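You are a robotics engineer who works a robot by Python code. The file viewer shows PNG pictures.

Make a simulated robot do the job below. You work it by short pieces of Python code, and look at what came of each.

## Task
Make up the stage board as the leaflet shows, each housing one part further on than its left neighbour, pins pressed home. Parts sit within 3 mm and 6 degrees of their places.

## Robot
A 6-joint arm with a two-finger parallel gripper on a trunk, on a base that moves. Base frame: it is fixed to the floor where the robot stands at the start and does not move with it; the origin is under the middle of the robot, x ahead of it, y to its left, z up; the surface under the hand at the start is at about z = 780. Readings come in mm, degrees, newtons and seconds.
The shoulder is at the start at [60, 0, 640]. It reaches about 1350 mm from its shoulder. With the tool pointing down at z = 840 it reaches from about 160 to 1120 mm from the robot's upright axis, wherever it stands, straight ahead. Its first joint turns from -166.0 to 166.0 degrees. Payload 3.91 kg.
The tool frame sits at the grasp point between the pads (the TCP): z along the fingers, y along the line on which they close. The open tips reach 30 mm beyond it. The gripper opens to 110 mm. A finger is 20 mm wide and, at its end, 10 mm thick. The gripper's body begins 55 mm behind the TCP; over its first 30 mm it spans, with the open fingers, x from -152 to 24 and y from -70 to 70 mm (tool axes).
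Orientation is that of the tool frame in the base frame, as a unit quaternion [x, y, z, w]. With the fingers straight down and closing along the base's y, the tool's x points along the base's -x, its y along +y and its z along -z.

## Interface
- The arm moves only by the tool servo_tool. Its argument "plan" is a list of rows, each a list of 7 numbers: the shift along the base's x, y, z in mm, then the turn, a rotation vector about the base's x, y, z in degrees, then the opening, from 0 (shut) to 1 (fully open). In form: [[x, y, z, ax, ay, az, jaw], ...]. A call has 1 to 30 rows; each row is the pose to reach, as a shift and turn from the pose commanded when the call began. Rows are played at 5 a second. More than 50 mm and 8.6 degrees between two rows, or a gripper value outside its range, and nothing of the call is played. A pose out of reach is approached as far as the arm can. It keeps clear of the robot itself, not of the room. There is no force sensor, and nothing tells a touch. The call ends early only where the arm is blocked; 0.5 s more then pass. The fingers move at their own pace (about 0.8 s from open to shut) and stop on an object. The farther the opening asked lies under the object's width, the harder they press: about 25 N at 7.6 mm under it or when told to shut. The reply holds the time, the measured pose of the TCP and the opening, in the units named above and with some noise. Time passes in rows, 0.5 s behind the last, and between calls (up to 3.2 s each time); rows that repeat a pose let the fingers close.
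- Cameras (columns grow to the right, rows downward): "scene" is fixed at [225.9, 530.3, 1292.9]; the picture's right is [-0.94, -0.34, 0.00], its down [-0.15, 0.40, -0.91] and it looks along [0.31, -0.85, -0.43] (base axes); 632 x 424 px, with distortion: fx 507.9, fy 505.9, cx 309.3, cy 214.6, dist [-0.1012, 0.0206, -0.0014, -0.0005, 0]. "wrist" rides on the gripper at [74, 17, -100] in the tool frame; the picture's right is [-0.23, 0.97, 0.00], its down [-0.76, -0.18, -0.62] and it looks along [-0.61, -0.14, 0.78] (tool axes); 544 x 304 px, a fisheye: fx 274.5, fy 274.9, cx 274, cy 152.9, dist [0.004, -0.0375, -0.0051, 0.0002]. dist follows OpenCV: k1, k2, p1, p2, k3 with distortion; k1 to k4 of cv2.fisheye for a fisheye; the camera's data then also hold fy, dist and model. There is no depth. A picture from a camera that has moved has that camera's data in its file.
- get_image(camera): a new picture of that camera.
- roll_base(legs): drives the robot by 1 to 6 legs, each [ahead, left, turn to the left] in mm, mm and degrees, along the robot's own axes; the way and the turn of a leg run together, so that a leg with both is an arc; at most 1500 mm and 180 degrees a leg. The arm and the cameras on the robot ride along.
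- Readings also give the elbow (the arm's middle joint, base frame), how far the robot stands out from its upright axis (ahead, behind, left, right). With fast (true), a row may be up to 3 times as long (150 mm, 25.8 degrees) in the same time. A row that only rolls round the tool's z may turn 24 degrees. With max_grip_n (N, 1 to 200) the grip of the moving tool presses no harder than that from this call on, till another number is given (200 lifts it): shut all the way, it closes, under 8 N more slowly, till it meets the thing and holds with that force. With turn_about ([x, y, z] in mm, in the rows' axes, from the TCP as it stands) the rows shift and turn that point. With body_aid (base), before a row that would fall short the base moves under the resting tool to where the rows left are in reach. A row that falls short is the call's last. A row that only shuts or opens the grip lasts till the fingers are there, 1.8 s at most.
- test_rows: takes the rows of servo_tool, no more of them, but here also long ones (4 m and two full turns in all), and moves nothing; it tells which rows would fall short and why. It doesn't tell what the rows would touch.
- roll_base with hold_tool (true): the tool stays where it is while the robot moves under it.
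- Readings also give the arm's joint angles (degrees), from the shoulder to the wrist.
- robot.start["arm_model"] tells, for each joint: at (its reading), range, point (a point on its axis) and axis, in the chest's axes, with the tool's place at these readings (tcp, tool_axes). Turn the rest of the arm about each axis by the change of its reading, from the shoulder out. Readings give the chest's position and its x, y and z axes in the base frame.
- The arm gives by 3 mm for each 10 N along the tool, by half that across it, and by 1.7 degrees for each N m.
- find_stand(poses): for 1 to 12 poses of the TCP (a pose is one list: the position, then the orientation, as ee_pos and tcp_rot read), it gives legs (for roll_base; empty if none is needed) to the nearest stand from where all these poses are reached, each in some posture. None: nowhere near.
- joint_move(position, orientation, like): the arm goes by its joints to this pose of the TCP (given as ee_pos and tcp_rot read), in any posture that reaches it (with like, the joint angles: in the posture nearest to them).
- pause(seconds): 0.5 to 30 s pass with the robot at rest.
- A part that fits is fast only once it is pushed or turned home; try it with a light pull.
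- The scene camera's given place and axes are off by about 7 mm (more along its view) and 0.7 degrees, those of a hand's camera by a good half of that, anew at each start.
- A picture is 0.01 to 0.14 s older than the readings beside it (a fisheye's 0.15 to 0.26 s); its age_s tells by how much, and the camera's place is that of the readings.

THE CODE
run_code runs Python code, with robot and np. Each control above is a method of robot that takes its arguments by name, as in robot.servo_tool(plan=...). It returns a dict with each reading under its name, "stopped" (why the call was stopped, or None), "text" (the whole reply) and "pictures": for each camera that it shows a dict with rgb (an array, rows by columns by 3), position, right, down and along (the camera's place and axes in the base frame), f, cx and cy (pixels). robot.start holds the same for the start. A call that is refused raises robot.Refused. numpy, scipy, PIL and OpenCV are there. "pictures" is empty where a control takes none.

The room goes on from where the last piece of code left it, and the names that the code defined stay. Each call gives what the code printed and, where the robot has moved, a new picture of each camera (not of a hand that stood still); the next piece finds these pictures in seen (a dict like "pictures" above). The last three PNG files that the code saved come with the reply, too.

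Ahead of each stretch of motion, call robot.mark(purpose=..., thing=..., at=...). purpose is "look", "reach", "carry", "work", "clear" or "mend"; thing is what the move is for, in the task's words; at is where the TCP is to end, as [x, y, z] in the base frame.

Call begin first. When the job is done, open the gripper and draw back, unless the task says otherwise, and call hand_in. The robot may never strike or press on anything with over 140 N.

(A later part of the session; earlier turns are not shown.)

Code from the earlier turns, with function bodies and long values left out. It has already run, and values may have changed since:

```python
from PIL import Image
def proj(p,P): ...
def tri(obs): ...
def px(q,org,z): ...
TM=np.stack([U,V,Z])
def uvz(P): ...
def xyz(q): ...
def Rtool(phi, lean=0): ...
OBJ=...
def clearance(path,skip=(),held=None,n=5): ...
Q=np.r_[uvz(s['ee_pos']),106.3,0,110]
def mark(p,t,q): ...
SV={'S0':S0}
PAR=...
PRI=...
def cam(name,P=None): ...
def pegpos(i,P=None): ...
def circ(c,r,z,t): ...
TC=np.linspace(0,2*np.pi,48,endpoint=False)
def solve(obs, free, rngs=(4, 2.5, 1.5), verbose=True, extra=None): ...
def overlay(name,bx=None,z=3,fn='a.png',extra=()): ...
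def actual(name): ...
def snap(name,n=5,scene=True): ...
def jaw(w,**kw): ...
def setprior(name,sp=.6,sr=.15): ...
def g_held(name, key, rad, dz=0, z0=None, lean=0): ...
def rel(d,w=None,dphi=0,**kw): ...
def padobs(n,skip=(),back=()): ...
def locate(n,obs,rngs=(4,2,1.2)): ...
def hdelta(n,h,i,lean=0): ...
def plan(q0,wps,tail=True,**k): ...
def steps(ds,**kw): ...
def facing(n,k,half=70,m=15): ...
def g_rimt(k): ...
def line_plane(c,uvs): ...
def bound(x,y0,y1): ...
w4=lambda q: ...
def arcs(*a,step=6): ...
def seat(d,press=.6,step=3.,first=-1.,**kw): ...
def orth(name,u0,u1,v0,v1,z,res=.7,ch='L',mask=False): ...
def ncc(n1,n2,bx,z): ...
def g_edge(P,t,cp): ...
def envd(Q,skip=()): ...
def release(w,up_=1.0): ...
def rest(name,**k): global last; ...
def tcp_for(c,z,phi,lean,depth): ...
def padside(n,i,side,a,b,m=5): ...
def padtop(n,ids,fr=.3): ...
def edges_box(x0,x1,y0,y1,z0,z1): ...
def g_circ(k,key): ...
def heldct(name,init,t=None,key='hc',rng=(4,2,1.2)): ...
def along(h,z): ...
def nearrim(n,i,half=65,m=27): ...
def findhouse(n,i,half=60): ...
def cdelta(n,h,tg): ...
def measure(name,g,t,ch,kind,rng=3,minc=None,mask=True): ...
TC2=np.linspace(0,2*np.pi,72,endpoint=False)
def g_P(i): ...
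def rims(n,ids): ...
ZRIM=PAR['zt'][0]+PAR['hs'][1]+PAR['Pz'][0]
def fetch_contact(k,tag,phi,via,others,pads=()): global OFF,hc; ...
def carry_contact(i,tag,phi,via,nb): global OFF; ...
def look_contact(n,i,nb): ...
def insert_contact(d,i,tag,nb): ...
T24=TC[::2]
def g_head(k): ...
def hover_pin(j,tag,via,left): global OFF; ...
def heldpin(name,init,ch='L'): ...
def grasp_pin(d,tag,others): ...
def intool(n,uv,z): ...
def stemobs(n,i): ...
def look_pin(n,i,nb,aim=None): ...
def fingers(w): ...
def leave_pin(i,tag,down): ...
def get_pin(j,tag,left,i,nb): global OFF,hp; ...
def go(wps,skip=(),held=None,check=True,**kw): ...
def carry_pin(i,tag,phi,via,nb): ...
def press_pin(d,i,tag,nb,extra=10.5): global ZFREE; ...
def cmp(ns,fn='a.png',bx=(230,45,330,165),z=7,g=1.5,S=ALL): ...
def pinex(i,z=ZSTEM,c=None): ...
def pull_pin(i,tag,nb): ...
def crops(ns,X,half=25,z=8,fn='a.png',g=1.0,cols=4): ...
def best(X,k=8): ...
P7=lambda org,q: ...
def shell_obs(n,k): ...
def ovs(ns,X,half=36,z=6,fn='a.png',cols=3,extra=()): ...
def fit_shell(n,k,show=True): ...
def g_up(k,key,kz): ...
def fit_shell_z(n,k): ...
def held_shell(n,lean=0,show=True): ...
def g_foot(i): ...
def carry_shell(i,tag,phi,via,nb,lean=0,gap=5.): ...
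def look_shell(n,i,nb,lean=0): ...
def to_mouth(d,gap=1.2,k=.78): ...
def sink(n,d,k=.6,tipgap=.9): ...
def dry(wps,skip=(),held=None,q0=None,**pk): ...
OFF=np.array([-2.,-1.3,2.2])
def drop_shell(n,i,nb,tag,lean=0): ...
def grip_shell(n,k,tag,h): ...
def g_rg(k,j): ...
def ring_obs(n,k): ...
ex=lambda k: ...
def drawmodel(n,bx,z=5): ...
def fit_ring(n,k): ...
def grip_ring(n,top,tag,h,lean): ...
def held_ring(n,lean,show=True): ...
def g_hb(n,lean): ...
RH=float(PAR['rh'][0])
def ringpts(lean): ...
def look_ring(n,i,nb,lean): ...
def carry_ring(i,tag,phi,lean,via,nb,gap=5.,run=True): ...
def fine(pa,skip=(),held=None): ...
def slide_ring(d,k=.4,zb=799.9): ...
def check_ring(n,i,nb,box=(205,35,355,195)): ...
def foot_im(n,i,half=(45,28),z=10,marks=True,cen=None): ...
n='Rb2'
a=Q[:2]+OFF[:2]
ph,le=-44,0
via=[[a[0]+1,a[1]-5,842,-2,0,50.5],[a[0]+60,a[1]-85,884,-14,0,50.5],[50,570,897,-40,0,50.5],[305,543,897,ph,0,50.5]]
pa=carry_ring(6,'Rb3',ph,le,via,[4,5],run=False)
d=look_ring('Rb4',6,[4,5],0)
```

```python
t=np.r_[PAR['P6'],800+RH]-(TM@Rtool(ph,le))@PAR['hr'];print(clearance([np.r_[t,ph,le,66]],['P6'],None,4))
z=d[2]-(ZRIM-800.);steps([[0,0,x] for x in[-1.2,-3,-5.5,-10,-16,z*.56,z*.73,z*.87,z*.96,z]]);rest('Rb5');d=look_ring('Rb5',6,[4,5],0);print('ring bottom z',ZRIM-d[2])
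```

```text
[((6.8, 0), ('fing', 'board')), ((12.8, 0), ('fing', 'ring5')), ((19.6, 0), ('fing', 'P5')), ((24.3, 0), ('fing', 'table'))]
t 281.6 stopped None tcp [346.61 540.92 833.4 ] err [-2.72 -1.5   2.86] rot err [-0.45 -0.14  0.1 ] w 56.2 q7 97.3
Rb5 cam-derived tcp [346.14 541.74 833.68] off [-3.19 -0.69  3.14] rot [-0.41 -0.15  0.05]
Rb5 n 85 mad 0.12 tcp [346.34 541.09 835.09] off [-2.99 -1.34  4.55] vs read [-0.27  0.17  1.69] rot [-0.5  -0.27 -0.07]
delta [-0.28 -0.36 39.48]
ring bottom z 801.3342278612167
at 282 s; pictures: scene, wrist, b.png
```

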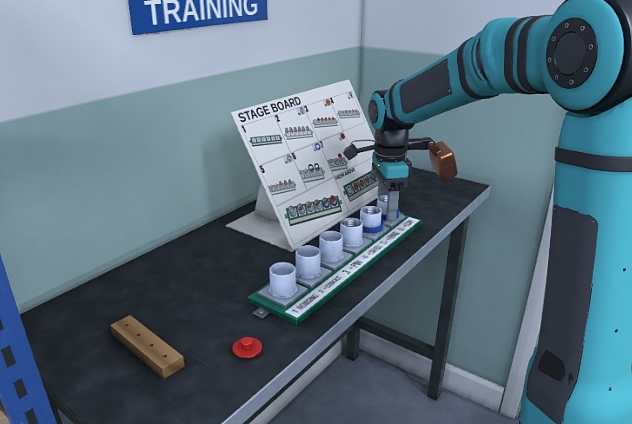

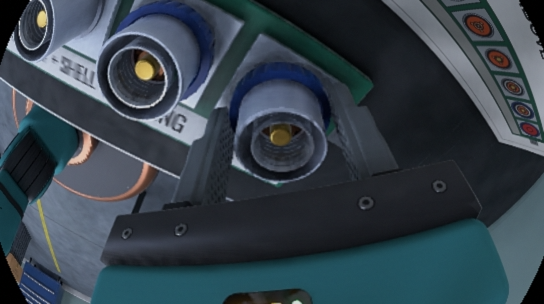

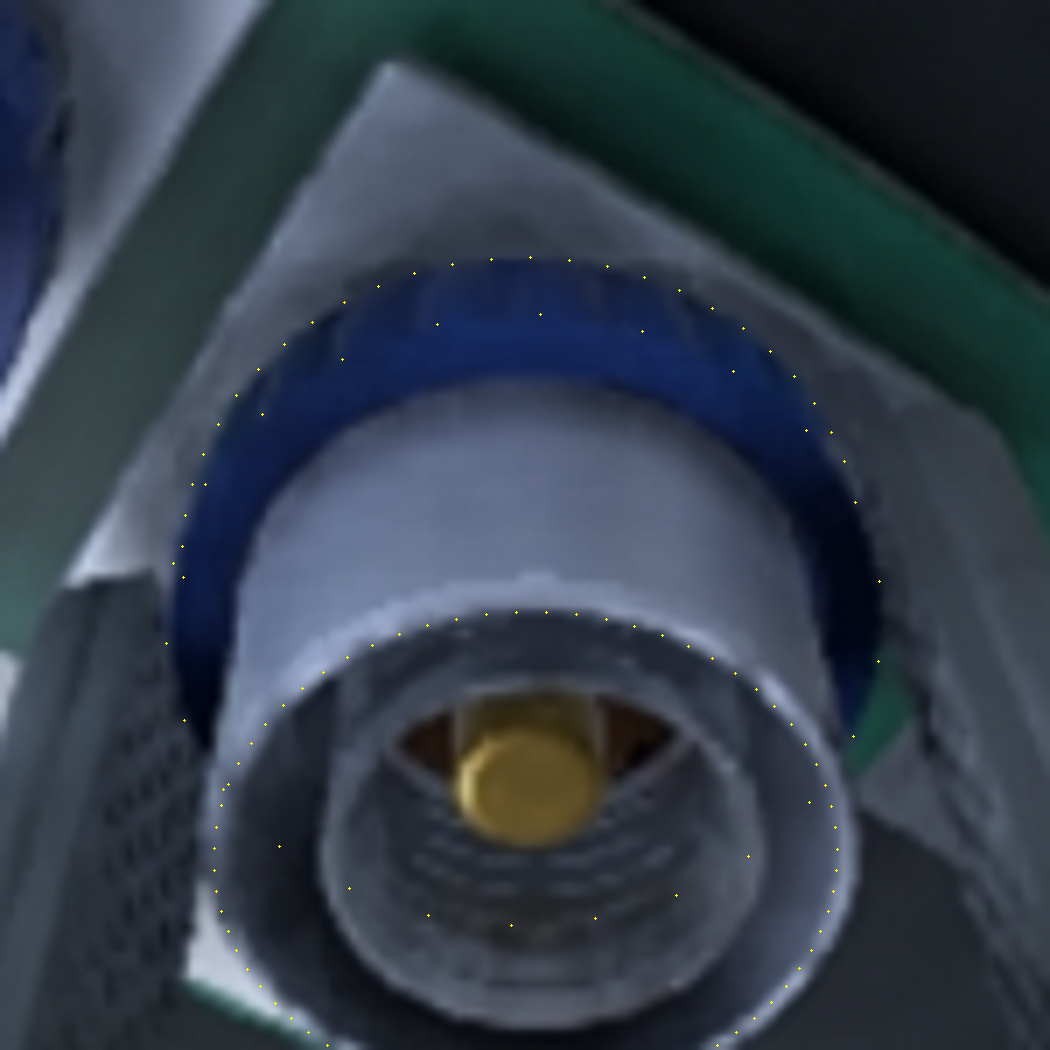

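```python
mark('clear','ring',[*(Q[:2]+OFF[:2]),890]);jaw(65);snap('Rb6');check_ring('Rb6',6,[4,5])
print(best([*OBJ['cap'][:2],788],10))
crops(['E4','E3','Pa3','K5','Ra1','Rb1','Qc3','K3'],[*OBJ['cap'][:2],787],half=30,z=6,fn='a.png',cols=4,g=1.4)
```

```text
t 282.8 stopped None tcp [345.91 541.55 833.4 ] err [-3.42 -0.88  2.86] rot err [-0.02  0.26  0.1 ] w 65.0 q7 96.8
Rb6 cam-derived tcp [346.69 540.78 834.1 ] off [-2.64 -1.65  3.57] rot [-0.15  0.24  0.03]
Rb6 n 83 mad 0.13 tcp [346.22 541.4  834.33] off [-3.11 -1.03  3.8 ] vs read [ 0.31 -0.15  0.93] rot [-0.12  0.12 -0.03]
P6 off peg [0.9  0.33]
n 33 mad px 0.7615041015599531
  X [347.37 539.2 ] +- [0.24 0.31]
  Xz [795.96] +- [0.89]
ring off housing [ 0.76 -1.37]
[(231, 'E4', (np.float64(99.0), np.float64(111.0))), (233, 'L2', (np.float64(257.0), np.float64(225.0))), (240, 'E3', (np.float64(104.0), np.float64(109.0))), (241, 'Pa2', (np.float64(350.0), np.float64(204.0))), (246, 'L1', (np.float64(260.0), np.float64(208.0))), (255, 'Pa1', (np.float64(346.0), np.float64(190.0))), (262, 'Pa3', (np.float64(346.0), np.float64(179.0))), (262, 'Pb2', (np.float64(327.0), np.float64(225.0))), (271, 'Pb1', (np.float64(327.0), np.float64(212.0))), (274, 'K2', (np.float64(171.0), np.float64(239.0)))]
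at 283 s; pictures: scene, wrist, b.png, a.png
```

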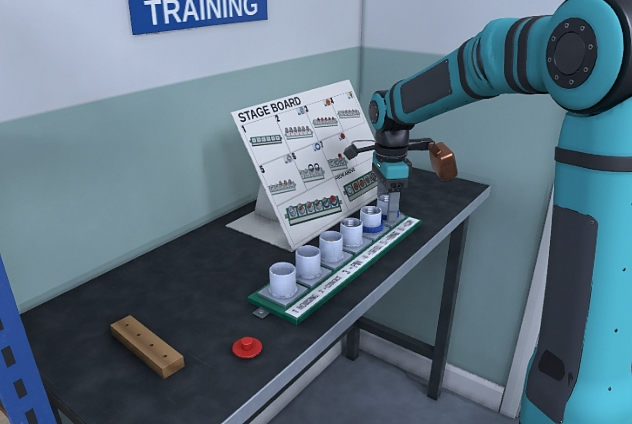

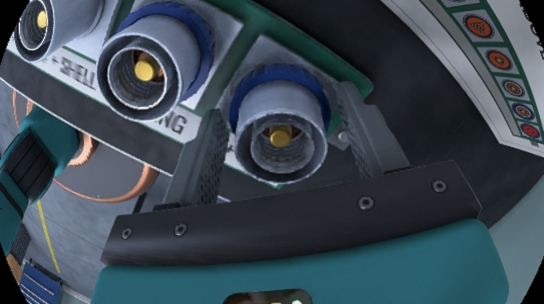

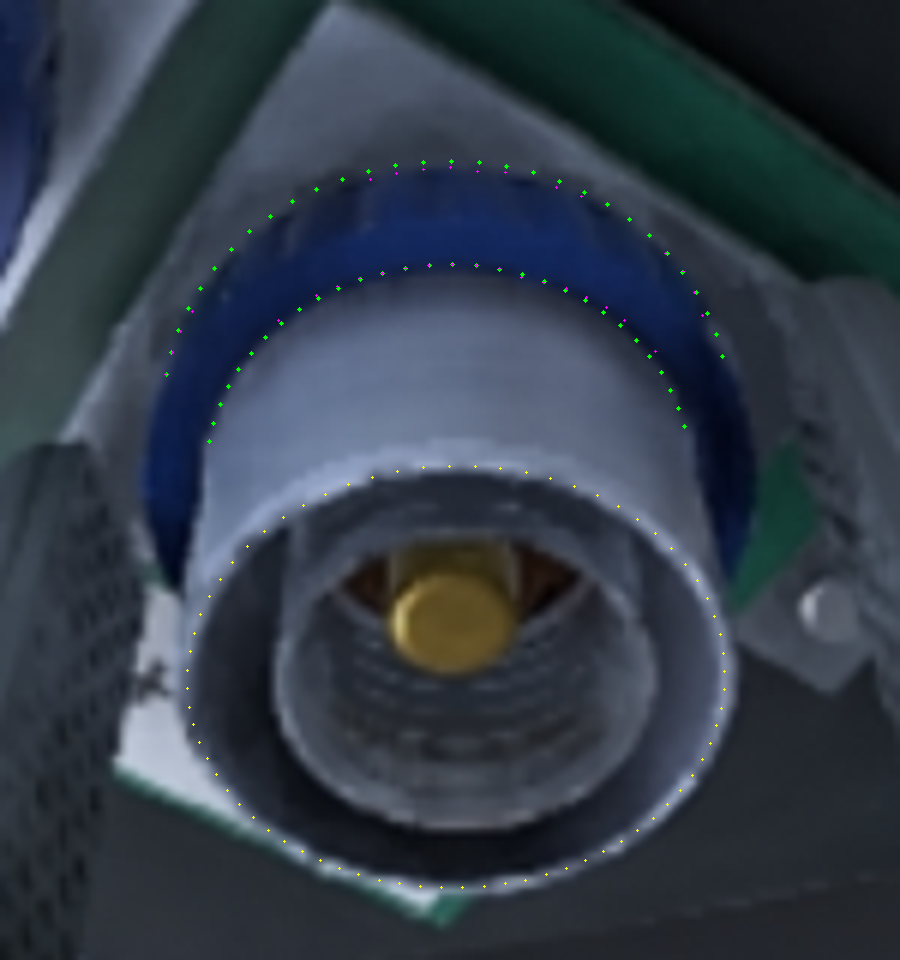

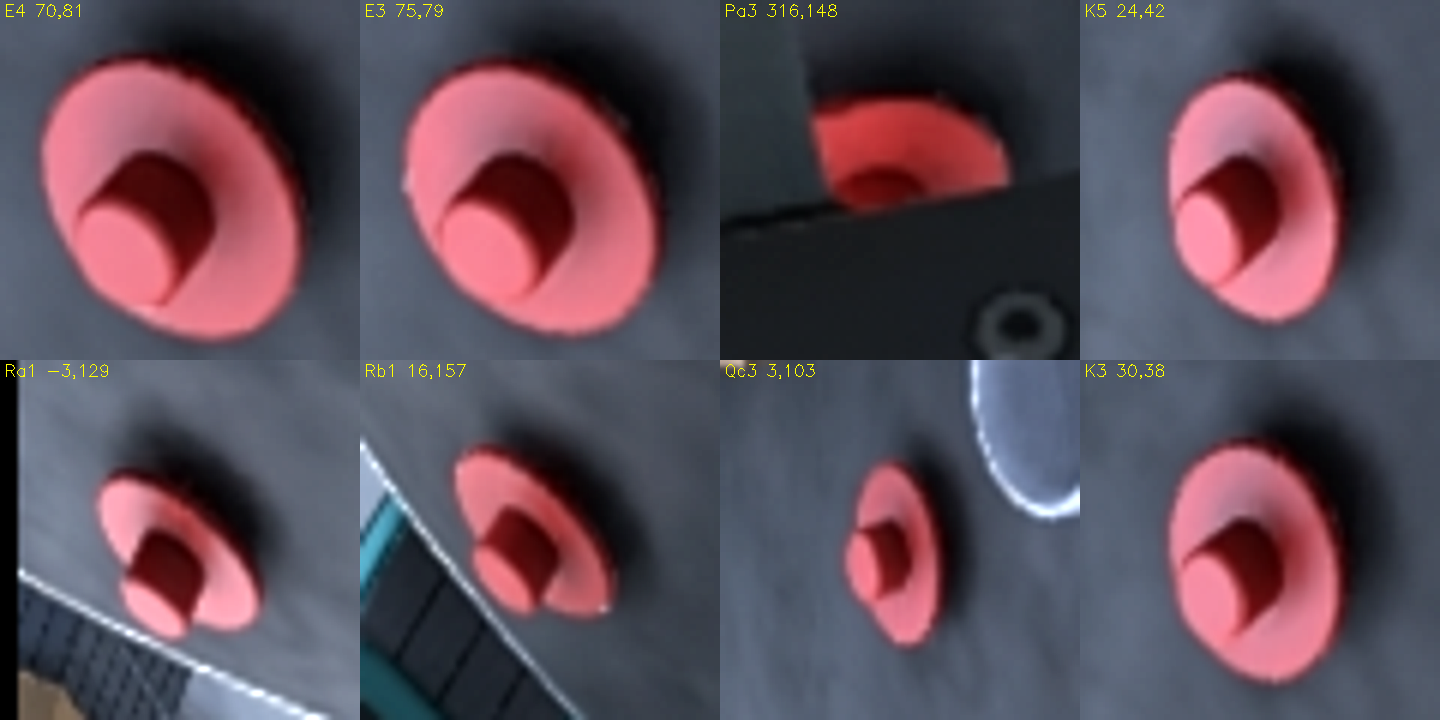

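```python
OBJ['ring6']=(*PAR['P6'],29.5,812);OBJ['P6']=(*PAR['P6'],22,841)
P6_=lambda org,q:px(q,org,6)
kt=tri([(cam('E4'),P6_((70,81),(128,254))),(cam('K5'),P6_((24,42),(1207-1080,240))),(cam('Ra1'),P6_((-3,129),(153,607-360))),(cam('Rb1'),P6_((16,157),(503-360,578-360))),(cam('Qc3'),P6_((3,103),(864-720,565-360)))]);print(uvz(kt[0]),kt[1])
dt=tri([(cam('E4'),P6_((70,81),(171,200))),(cam('K5'),P6_((24,42),(1253-1080,200))),(cam('Ra1'),P6_((-3,129),(178,553-360))),(cam('Rb1'),P6_((16,157),(532-360,533-360))),(cam('Qc3'),P6_((3,103),(897-720,553-360)))]);print(uvz(dt[0]),dt[1])
PAR['cap']=(uvz(kt[0])[:2]+uvz(dt[0])[:2])/2;PAR['cd']=np.array([22.,uvz(dt[0])[2]-PAR['zt'][0]]);PAR['ck']=np.array([8.,uvz(kt[0])[2]-PAR['zt'][0]])
def cap_obs(n): return [(n,g_circ('cap','cd'),facing(n,'cap',125,40),'R','out','bcp',False),(n,g_circ('cap','ck'),facing(n,'cap',80,14),'R','out','bcp',False)]
vs=['E4','E3','K5','K3','Ra1','Rb1','Qc3'];solve(sum([cap_obs(n) for n in vs],[]),['cap','cd','ck'],rngs=(3,2,1.3))
ovs(vs+['Pa3'],[*PAR['cap'],787],half=30,z=6,cols=4)
p=SV['Rb6'];c=cam('SRb6');bx=(222,327,272,367);im=np.array(Image.fromarray(p['rgb']).crop(bx).resize((1000,800),Image.BICUBIC)).astype(float)**.8*3.2;Image.fromarray(im.clip(0,255).astype(np.uint8)).save('b.png')
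```

```text
[-152.45  496.97  799.75] [0.3630483365504885, 0.7515107769210728, 0.20636367436131275, 0.49731309215565017, 0.44894539616755424]
[-152.06  497.32  787.39] [0.12264701215501084, 0.36688398569774255, 0.5127441458743781, 0.6371938150355834, 0.4865449989555877]
n 378 mad px 0.280065651825404
  cap [-152.65  496.91] +- [0.09 0.09]
  cd [21.56  7.12] +- [0.05 0.1 ]
  ck [ 7.63 18.8 ] +- [0.14 0.18]
at 283 s; pictures: a.png, b.png
```

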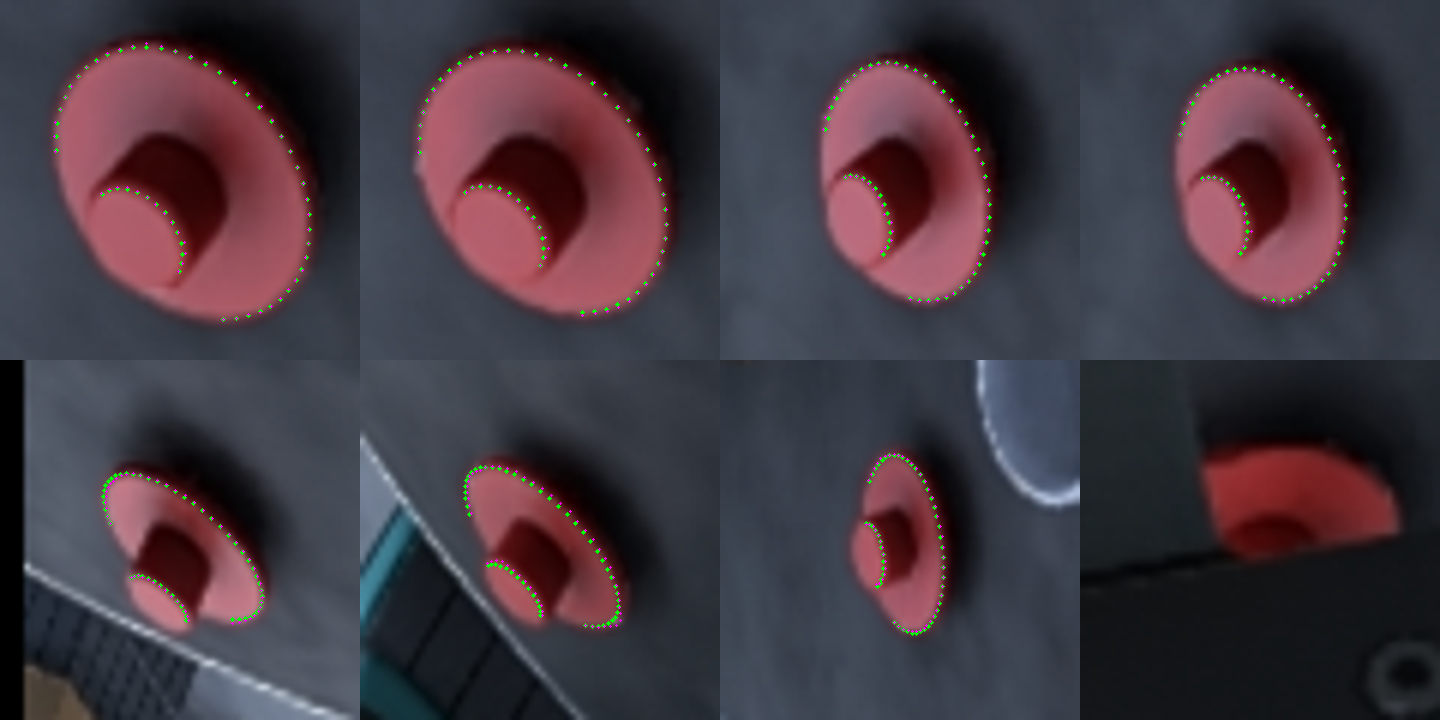

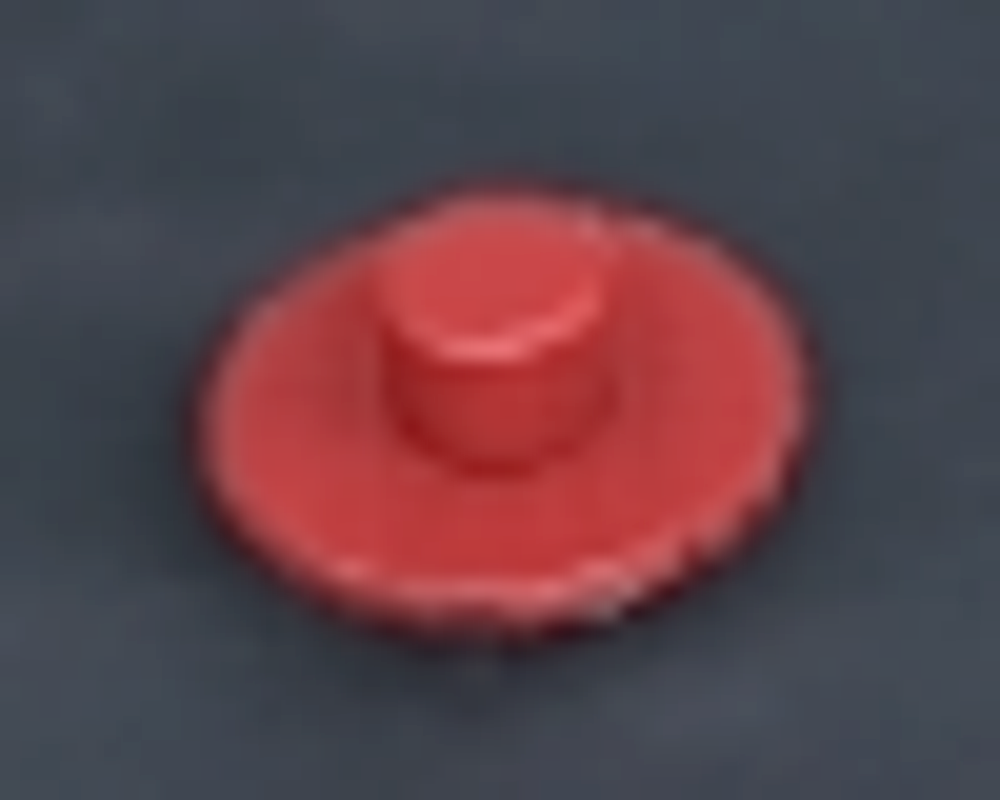

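```python
a=Q[:2]+OFF[:2];c=PAR['cap'].copy();OBJ['cap']=(*c,23,800);ph=-44
wp=[[*a,862,ph,0,65],[*a,900,ph,0,65],[250,532,898,ph,0,55],[-60,505,892,ph,0,32],[c[0]+8,c[1],875,ph,0,32],[*c,856,ph,0,32],[*c,841,ph,0,32]]
pa=dry(wp,skip=['cap','ring6'],vend=7,tail=False,blend=20,acc=10);fine(pa,['cap','ring6']);print(pa[:5])
OFF=np.array([-2.,-1.3,2.2])
mark('reach','cap',[*c,821]);go(wp,skip=['cap','ring6'],vend=7,tail=False,blend=20,acc=10,check=8);rest('Ca1')
n='Ca1';setprior(n,.8,.15)
ob=[(n,g_circ('cap','cd'),TC,'R','out','bcp'),(n,g_circ('cap','ck'),facing(n,'cap',80,14),'R','out','bcp',False)]
solve(ob,['cap'],rngs=(5,2.5,1.5));ovs([n],[*PAR['cap'],790],half=55,z=8)
```

```text
19 rows; clear [((9.7, 1), ('fing', 'P6')), ((13.6, 0), ('fing', 'board')), ((13.6, 0), ('fing', 'ring5')), ((20.2, 0), ('fing', 'P5'))]
every row is in reach
[((9.7, 5), ('fing', 'P6')), ((13.6, 0), ('fing', 'board')), ((13.6, 0), ('fing', 'ring5')), ((20.2, 1), ('fing', 'P5')), ((20.8, 53), ('fing', 'P1')), ((22.5, 46), ('fing', 'P2')), ((23.7, 39), ('fing', 'P3'))]
[[349.33 542.43 838.38 -44.     0.    65.  ]
 [349.33 542.43 855.73 -44.     0.    65.  ]
 [349.03 542.4  882.59 -44.     0.    64.97]
 [321.86 539.85 897.23 -44.     0.    62.18]
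 [281.08 536.03 896.4  -44.     0.    57.99]]
19 rows; clear [((9.7, 1), ('fing', 'P6')), ((13.6, 0), ('fing', 'board')), ((13.6, 0), ('fing', 'ring5'))]
t 287.5 stopped None tcp [-152.94  496.64  842.  ] err [-2.29 -1.57  3.2 ] rot err [-0.1  -0.06  0.1 ] w 32.0 q7 151.2
Ca1 cam-derived tcp [-152.98  497.86  840.91] off [-2.33 -0.35  2.11] rot [-0.04 -0.08  0.1 ]
n 46 mad px 0.6511218141382213
  cap [-152.49  497.67] +- [0.09 0.1 ]
at 288 s; pictures: scene, wrist, a.png
```

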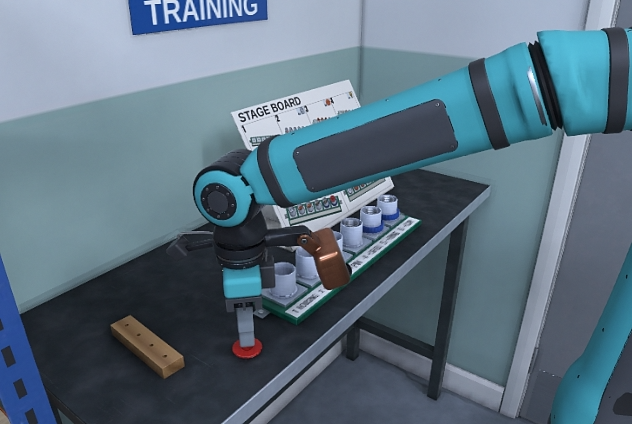

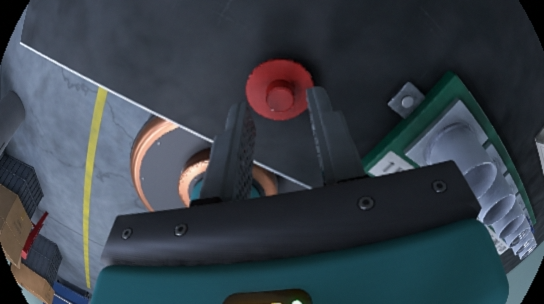

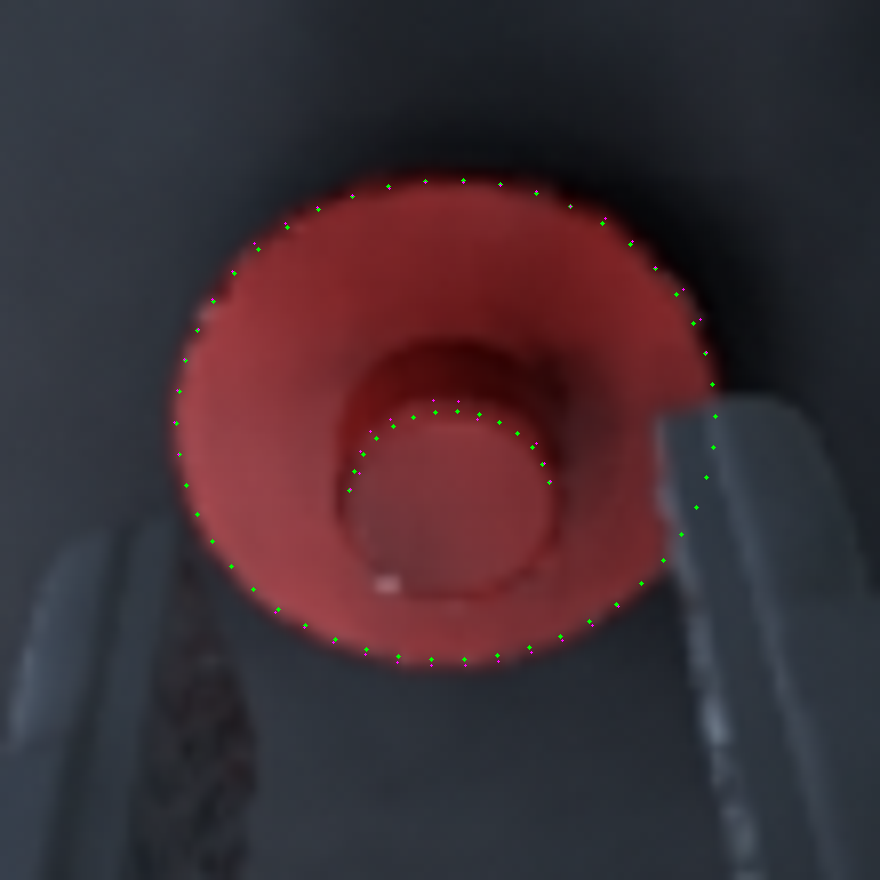

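```python
o,R=actual('Ca1');DT=PAR['zt'][0]+PAR['cd'][1];top=np.r_[PAR['cap'],DT];d=top-(o+R@[0,-.2,33.]);print(o,d)
steps([np.r_[d[:2]*.8*min(1,f*1.6),d[2]*f] for f in(.22,.55,.8,.94,1)]);jaw(10);snap('Ca2')
o,R=actual('Ca2');PAR['hk']=R.T@(top-o);print('expected',PAR['hk'])
PAR['cr']=np.array([21.9]);n='Ca2'
def g_cap(n): return lambda P,t,cp:g_held(n,'hk',P['cr'][0])(P,t,cp)
PRI['hk']=(PAR['hk'].copy(),np.array([2,1.5,.6]));PRI['cr']=(np.array([21.9]),np.array([.3]))
solve([(n,g_cap(n),arcs((112,245),(-22,16),step=4),'R','out','bcp',False)],['hk','cr'],rngs=(4,2,1.3));overlay(n,(215,40,345,160),8)
```

```text
[-152.69  497.22  841.46] [  0.3    0.63 -20.16]
t 289.5 stopped None tcp [-153.66  498.41  821.7 ] err [-3.25 -0.31  3.06] rot err [-0.1  -0.06  0.1 ] w 32.0 q7 151.1
t 290.6 stopped None tcp [-152.97  496.73  820.  ] err [-2.55 -1.98  1.36] rot err [-0.2  -0.12  0.1 ] w 16.4 q7 151.1
Ca2 cam-derived tcp [-152.93  497.14  821.58] off [-2.52 -1.58  2.95] rot [-0.23 -0.02  0.05]
expected [ 0.15  0.78 33.29]
n 44 mad px 0.3002279879465962
  hk [ 0.14 -0.19 33.18] +- [0.32 0.12 0.57]
  cr [22.05] +- [0.11]
at 291 s; pictures: scene, wrist, a.png
```

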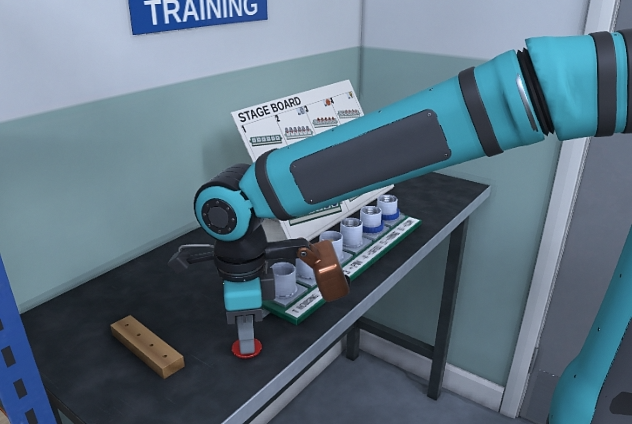

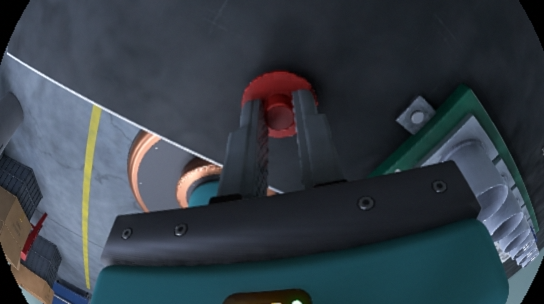

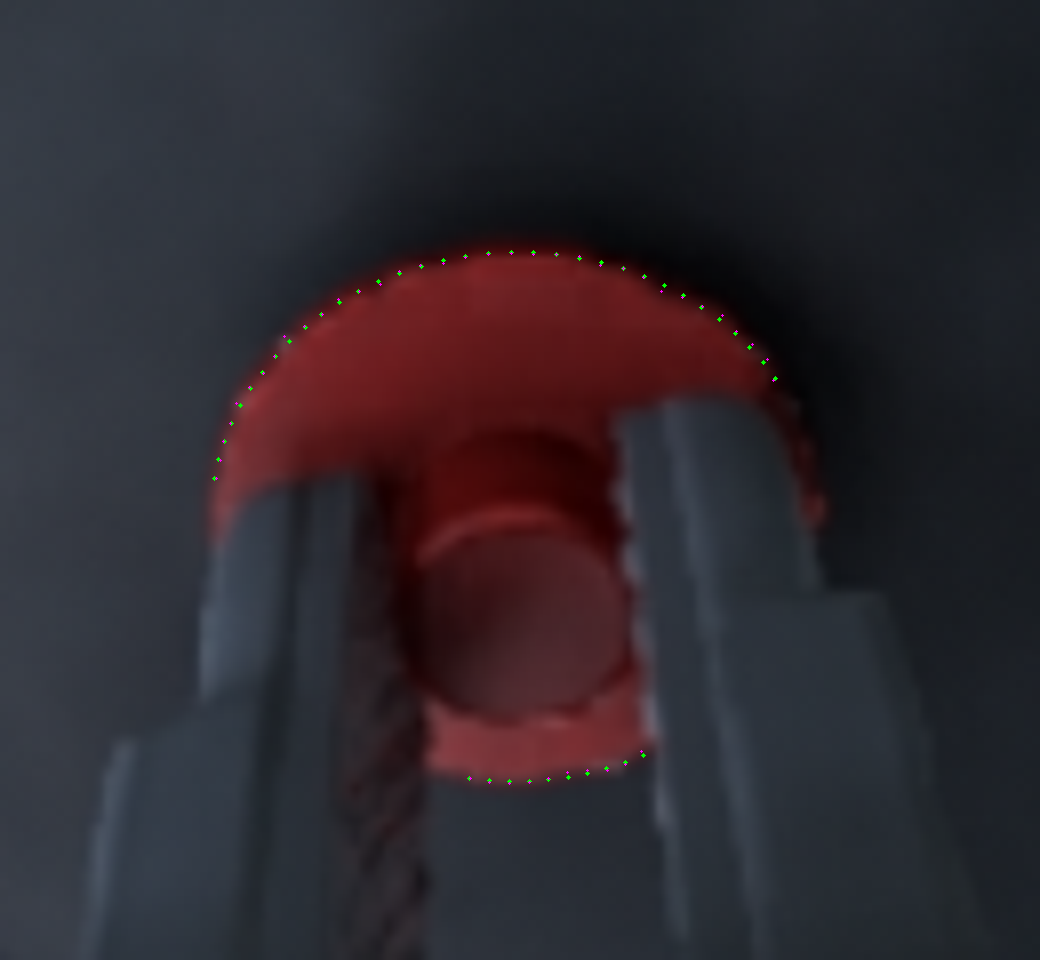

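```python
def g_free(k,r): return lambda P,t,cp:circ(P[k][:2],r,P[k][2],t)
def g_tilt(k,r):
    def g(P,t,cp):
        X,T,n=circ(P[k][:2],r,P[k][2],t);X=X.copy();X[:,2]+=(X[:,0]-P[k][0])*P[k][3]/57.3+(X[:,1]-P[k][1])*P[k][4]/57.3;return X,T,n
    return g
views={3:['Qb3','Qb4','Qb6','Qc3','Qc4','Qc6','Qa4','Ra3'],4:['Qc6','Ra3','Ra4','Ra5','Ra6','Rb5','Rb6'],5:['Qb6','Qc3','Qc4','Qc6','Ra4','Rb3','Rb4','Rb5'],6:['Qa6','Qb4','Qb6','Qc3','Qc4','Rb3','Rb4','Rb6']}
ims=[]
for i,vs in views.items():
    PAR['X3']=np.r_[PAR['P%d'%i],830.];ob=[(n,g_free('X3',5.0),facing(n,'P%d'%i,80,12)+np.pi,'Y','out',None,False) for n in vs]
    # sides and far edge of the head's top face
    solve(ob,['X3'],rngs=(4,2.5,1.5),verbose=False);print('pin',i,PAR['X3'],'off peg',PAR['X3'][:2]-pegpos(i),'mad %.2f'%(np.median(abs(np.concatenate(solve.out)))*1.48))
    row=[]
    for n in vs[:7]:
        c=proj(cam(n),xyz(PAR['X3'])[None])[0];x,y=int(round(c[0])),int(round(c[1]));row.append(overlay(n,(x-16,y-16,x+16,y+16),6,None,[circ(PAR['X3'][:2],5,PAR['X3'][2],T24)[0]]))
    ims.append(np.hstack(row))
Image.fromarray(np.vstack(ims)).save('a.png')
ims=[]
for i in(4,5,6):
    vs=views[i];PAR['X5']=np.r_[PAR['P%d'%i],840.,0,0];PRI['X5']=(PAR['X5'].copy(),np.array([3,3,4,8,8.]))
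    solve([(n,g_tilt('X5',14.24),TC,'L','ridge2',None) for n in vs],['X5'],rngs=(3.5,2,1.3),verbose=False);print('shell',i,PAR['X5'],'off housing',PAR['X5'][:2]-PAR['P%d'%i],'n',len(np.concatenate(solve.out)),'mad %.2f'%(np.median(abs(np.concatenate(solve.out)))*1.48))
    row=[]
    for n in vs[:7]:
        c=proj(cam(n),xyz(PAR['X5'][:3])[None])[0];x,y=int(round(c[0])),int(round(c[1]));row.append(overlay(n,(x-36,y-36,x+36,y+36),3,None))
    ims.append(np.hstack(row))
Image.fromarray(np.vstack(ims)).save('b.png')
```

```text
pin 3 [129.64 541.19 830.54] off peg [-0.08  0.01] mad 0.18
pin 4 [201.   541.18 830.83] off peg [-0.71  0.32] mad 0.37
pin 5 [274.09 540.   831.68] off peg [ 0.38 -0.56] mad 0.38
pin 6 [346.57 539.75 830.91] off peg [ 0.85 -0.49] mad 0.19
shell 4 [200.38 541.51 839.49  -0.1   -0.73] off housing [-0.55  0.2 ] n 227 mad 0.12
shell 5 [273.63 539.73 840.    -0.46  -0.52] off housing [-0.    0.07] n 328 mad 0.13
shell 6 [347.03 540.05 839.31   0.17   0.4 ] off housing [ 0.41 -0.52] n 245 mad 0.24
at 291 s; pictures: a.png, b.png
```

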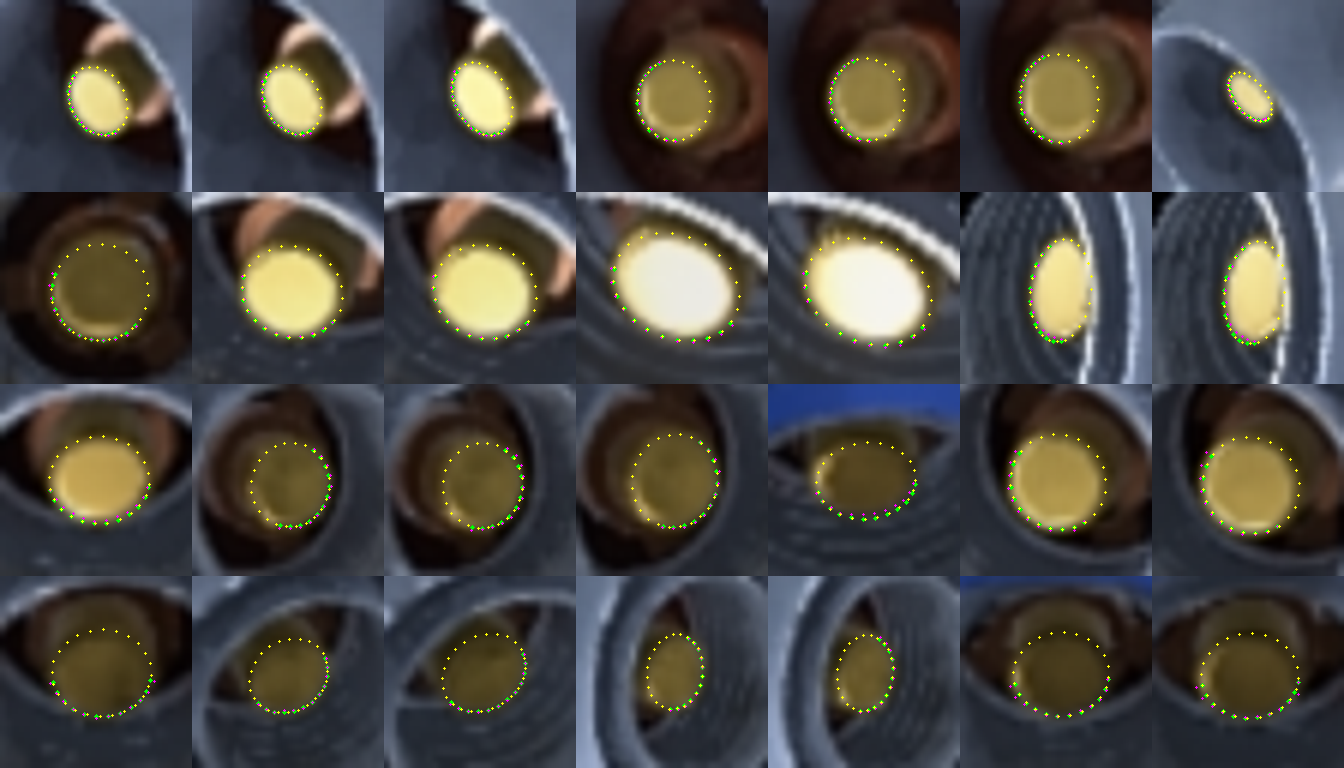

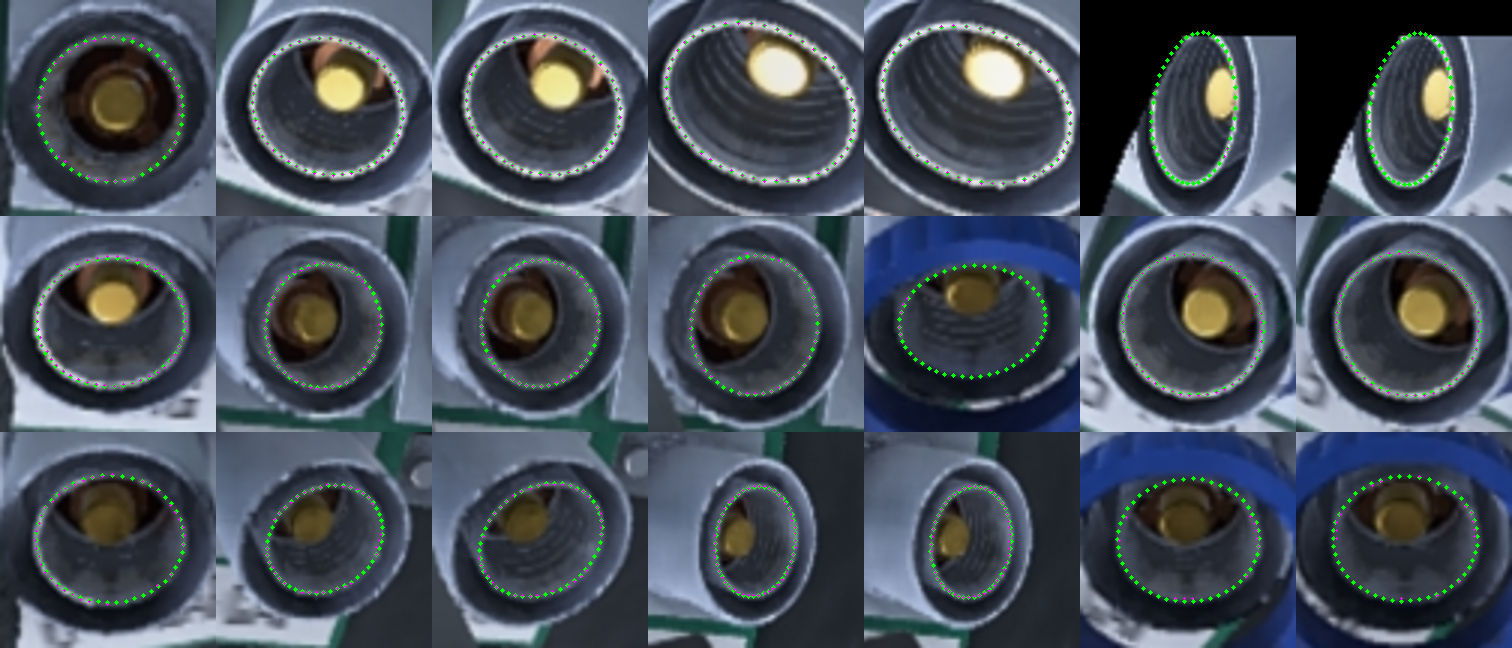

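```python
del OBJ['cap'];CH=8.8;a=Q[:2]+OFF[:2];ph=-44
HCAP=np.array([PAR['hk']+[r*np.cos(x),r*np.sin(x),z] for x in T24 for r,z in((22,3),(19,CH))])
OFF=np.array([-2.8,-1.3,2.8])
t=np.r_[PAR['P6'],ZRIM+CH+4.5]-(TM@Rtool(ph))@PAR['hk']
wp=[[*a,858,ph,0,10],[a[0]+55,a[1]+5,902,ph,0,10],[305,538,904,ph,0,10],[*t[:2],t[2]+12,ph,0,10],[*t,ph,0,10]]
mark('carry','cap',[*t[:2],t[2]-10.5])
go(wp,held=HCAP,check=2,vend=7,tail=False,blend=20);rest('Ca3')
def look_cap(n):
    locate(n,padtop(n,[4,5,6],.22)+rims(n,[4,5]));d=cdelta(n,PAR['hk'],[*PAR['P6'],ZRIM+CH]);cp=uvz(cam(n)['position'])
    solve.obs=[];overlay(n,(215,30,345,160),8,'b.png',[circ(PAR['P6'],20.8,ZRIM,TC2)[0],g_cap(n)(PAR,T24,cp)[0]]);return d
d=look_cap('Ca3');Image.fromarray(SV['Ca3']['rgb']).crop((360,175,420,235)).resize((900,900),Image.BICUBIC).save('a.png')
```

```text
18 rows; clear [((4.3, 17), ('held', 'P6')), ((10.9, 0), ('held', 'table')), ((16.3, 17), ('fing', 'P6'))]
t 295.0 stopped None tcp [348.02 541.44 886.7 ] err [-1.62 -0.47  2.21] rot err [-0.26 -0.02  0.1 ] w 16.4 q7 96.9
Ca3 cam-derived tcp [348.99 540.59 885.66] off [-0.66 -1.32  1.17] rot [-0.21 -0.03  0.07]
Ca3 n 94 mad 0.12 tcp [347.99 541.24 886.89] off [-1.65 -0.68  2.4 ] vs read [-0.   -0.3   0.19] rot [-0.28 -0.02 -0.05]
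delta [-1.16 -0.46 -4.1 ]
at 296 s; pictures: scene, wrist, b.png, a.png
```

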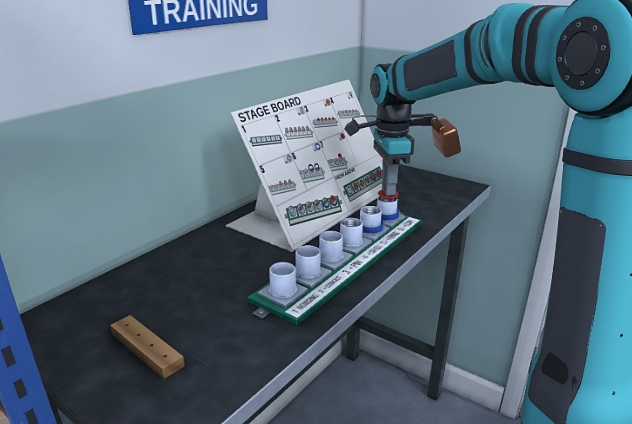

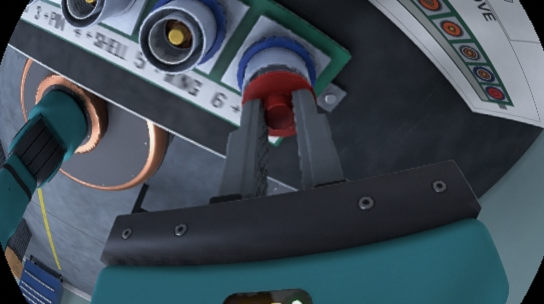

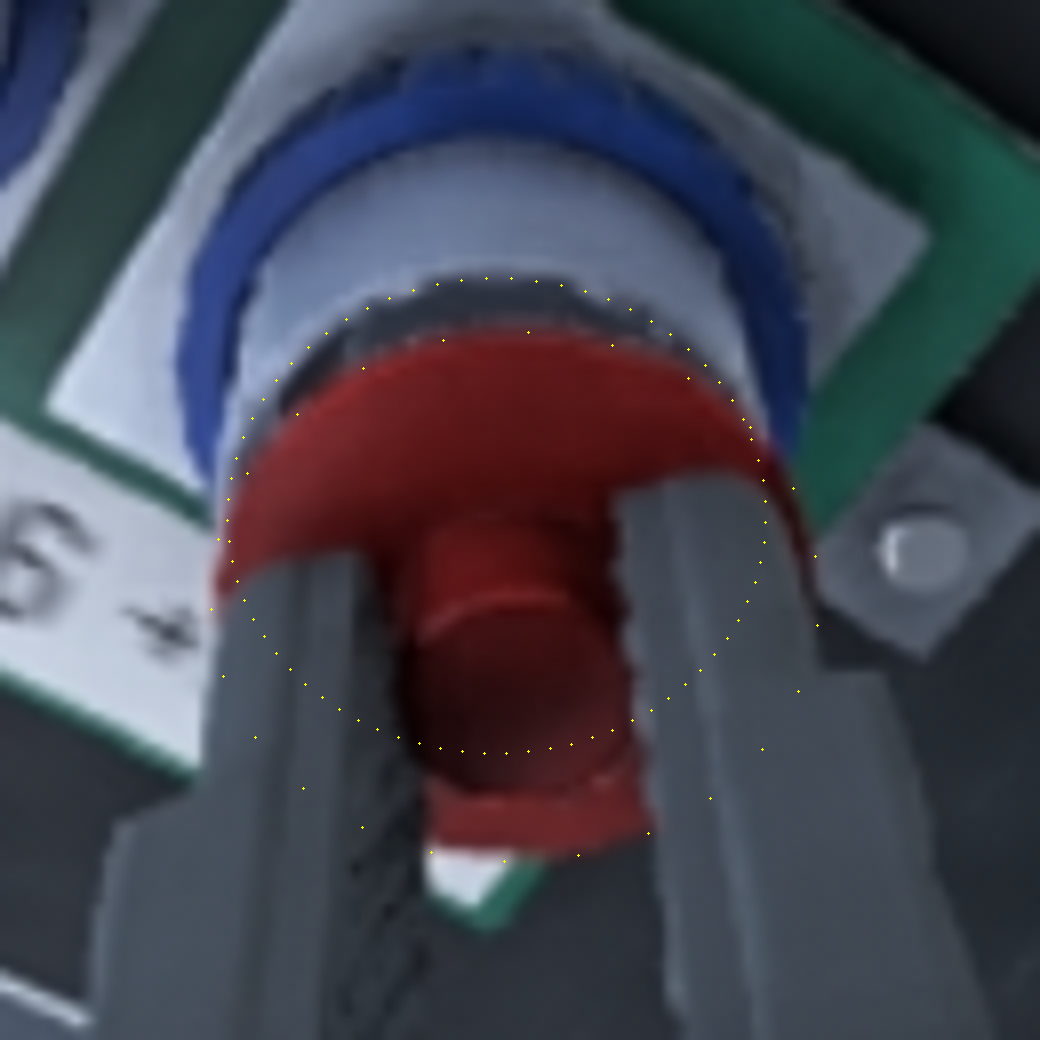

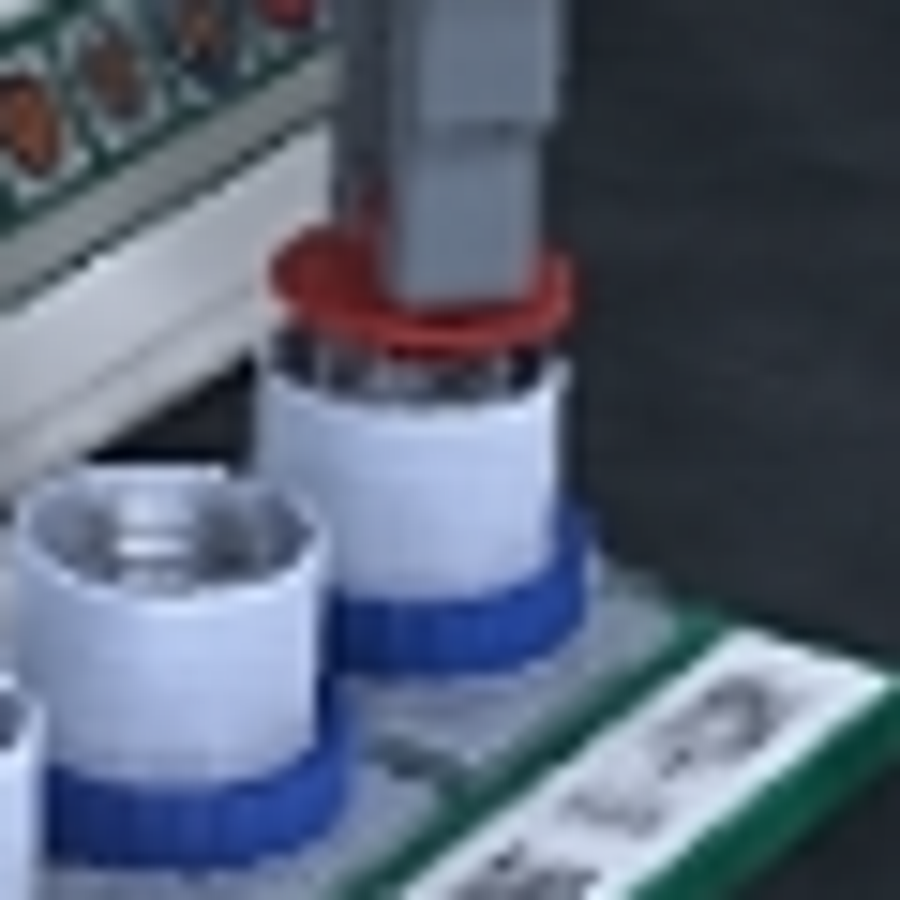

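```python
for n in['Rb5','Rb6']:
    PAR['X']=PAR['P6'].copy();g=lambda P,t,cp:circ(P['X'],14.24,839.4,t)
    solve([(n,g,TC2,'L','ridge',None)],['X'],rngs=(3,2,1.2),verbose=False);s=PAR['X'].copy();m1=np.median(abs(solve.out[0]))*1.48
    if n=='Rb6': overlay(n,(225,95,335,200),8,'a.png')
    g=lambda P,t,cp:circ(P['X'],20.8,ZRIM,t);PAR['X']=PAR['P6'].copy();solve([(n,g,TC2,'L','ridge',None)],['X'],rngs=(3,2,1.2),verbose=False);print(n,'shell',s,m1,'housing',PAR['X'],s-PAR['X'])
n='Ca3';PAR['X']=PAR['P6'].copy();solve([(n,lambda P,t,cp:circ(P['X'],20.0,ZRIM,t),facing(n,'P6',50,21),'L','in',None,False)],['X'],rngs=(3,2,1.2),verbose=False);print('rim now',PAR['X'],PAR['P6'])
```

```text
Rb5 shell [347.2  540.71] 0.4435854293075044 housing [346.65 540.54] [0.56 0.17]
Rb6 shell [347.2  540.74] 0.5665352196966721 housing [346.62 540.58] [0.58 0.16]
rim now [346.49 541.99] [346.62 540.57]
at 296 s; pictures: a.png
```

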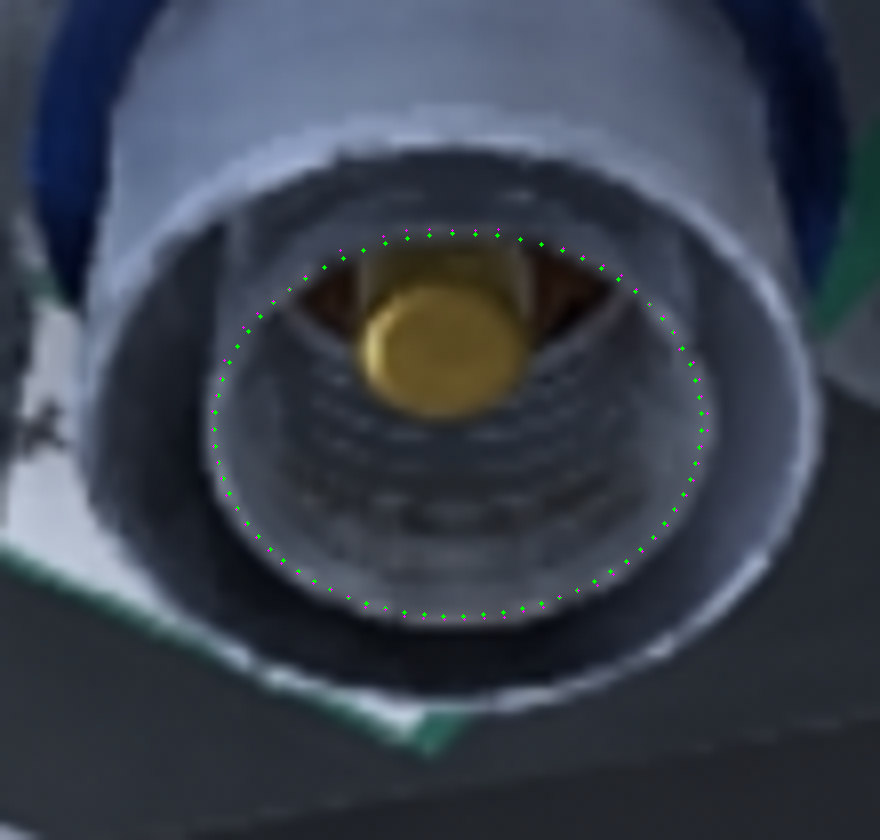

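```python
AIM=np.array([347.0,540.65])
def look_cap(n):
    locate(n,padtop(n,[4,5,6],.22)+rims(n,[4,5]));d=cdelta(n,PAR['hk'],[*AIM,ZRIM+CH]);cp=uvz(cam(n)['position'])
    solve.obs=[];overlay(n,(215,30,345,160),8,'b.png',[circ(PAR['P6'],20.8,ZRIM,TC2)[0],g_cap(n)(PAR,T24,cp)[0]]);print('disc top z',ZRIM+CH-d[2]);return d
d=look_cap('Ca3');to_mouth(d,gap=.6);rest('Ca4');d=look_cap('Ca4')
```

```text
Ca3 n 92 mad 0.13 tcp [347.99 541.24 886.89] off [-1.65 -0.68  2.4 ] vs read [-0.   -0.3   0.19] rot [-0.28 -0.02 -0.05]
delta [-0.77 -0.38 -4.1 ]
disc top z 853.7169852432298
t 296.5 stopped None tcp [345.98 540.95 883.2 ] err [-3.07 -0.67  2.21] rot err [-0.26 -0.02  0.1 ] w 16.4 q7 97.0
Ca4 cam-derived tcp [346.09 540.53 882.05] off [-2.95 -1.09  1.05] rot [-0.2  -0.01  0.16]
Ca4 n 94 mad 0.13 tcp [345.66 540.52 883.6 ] off [-3.38 -1.1   2.6 ] vs read [-0.32 -0.43  0.3 ] rot [-0.38 -0.05 -0.04]
delta [ 1.54  0.4  -0.8 ]
disc top z 850.4222980163369
at 297 s; pictures: scene, wrist, b.png
```

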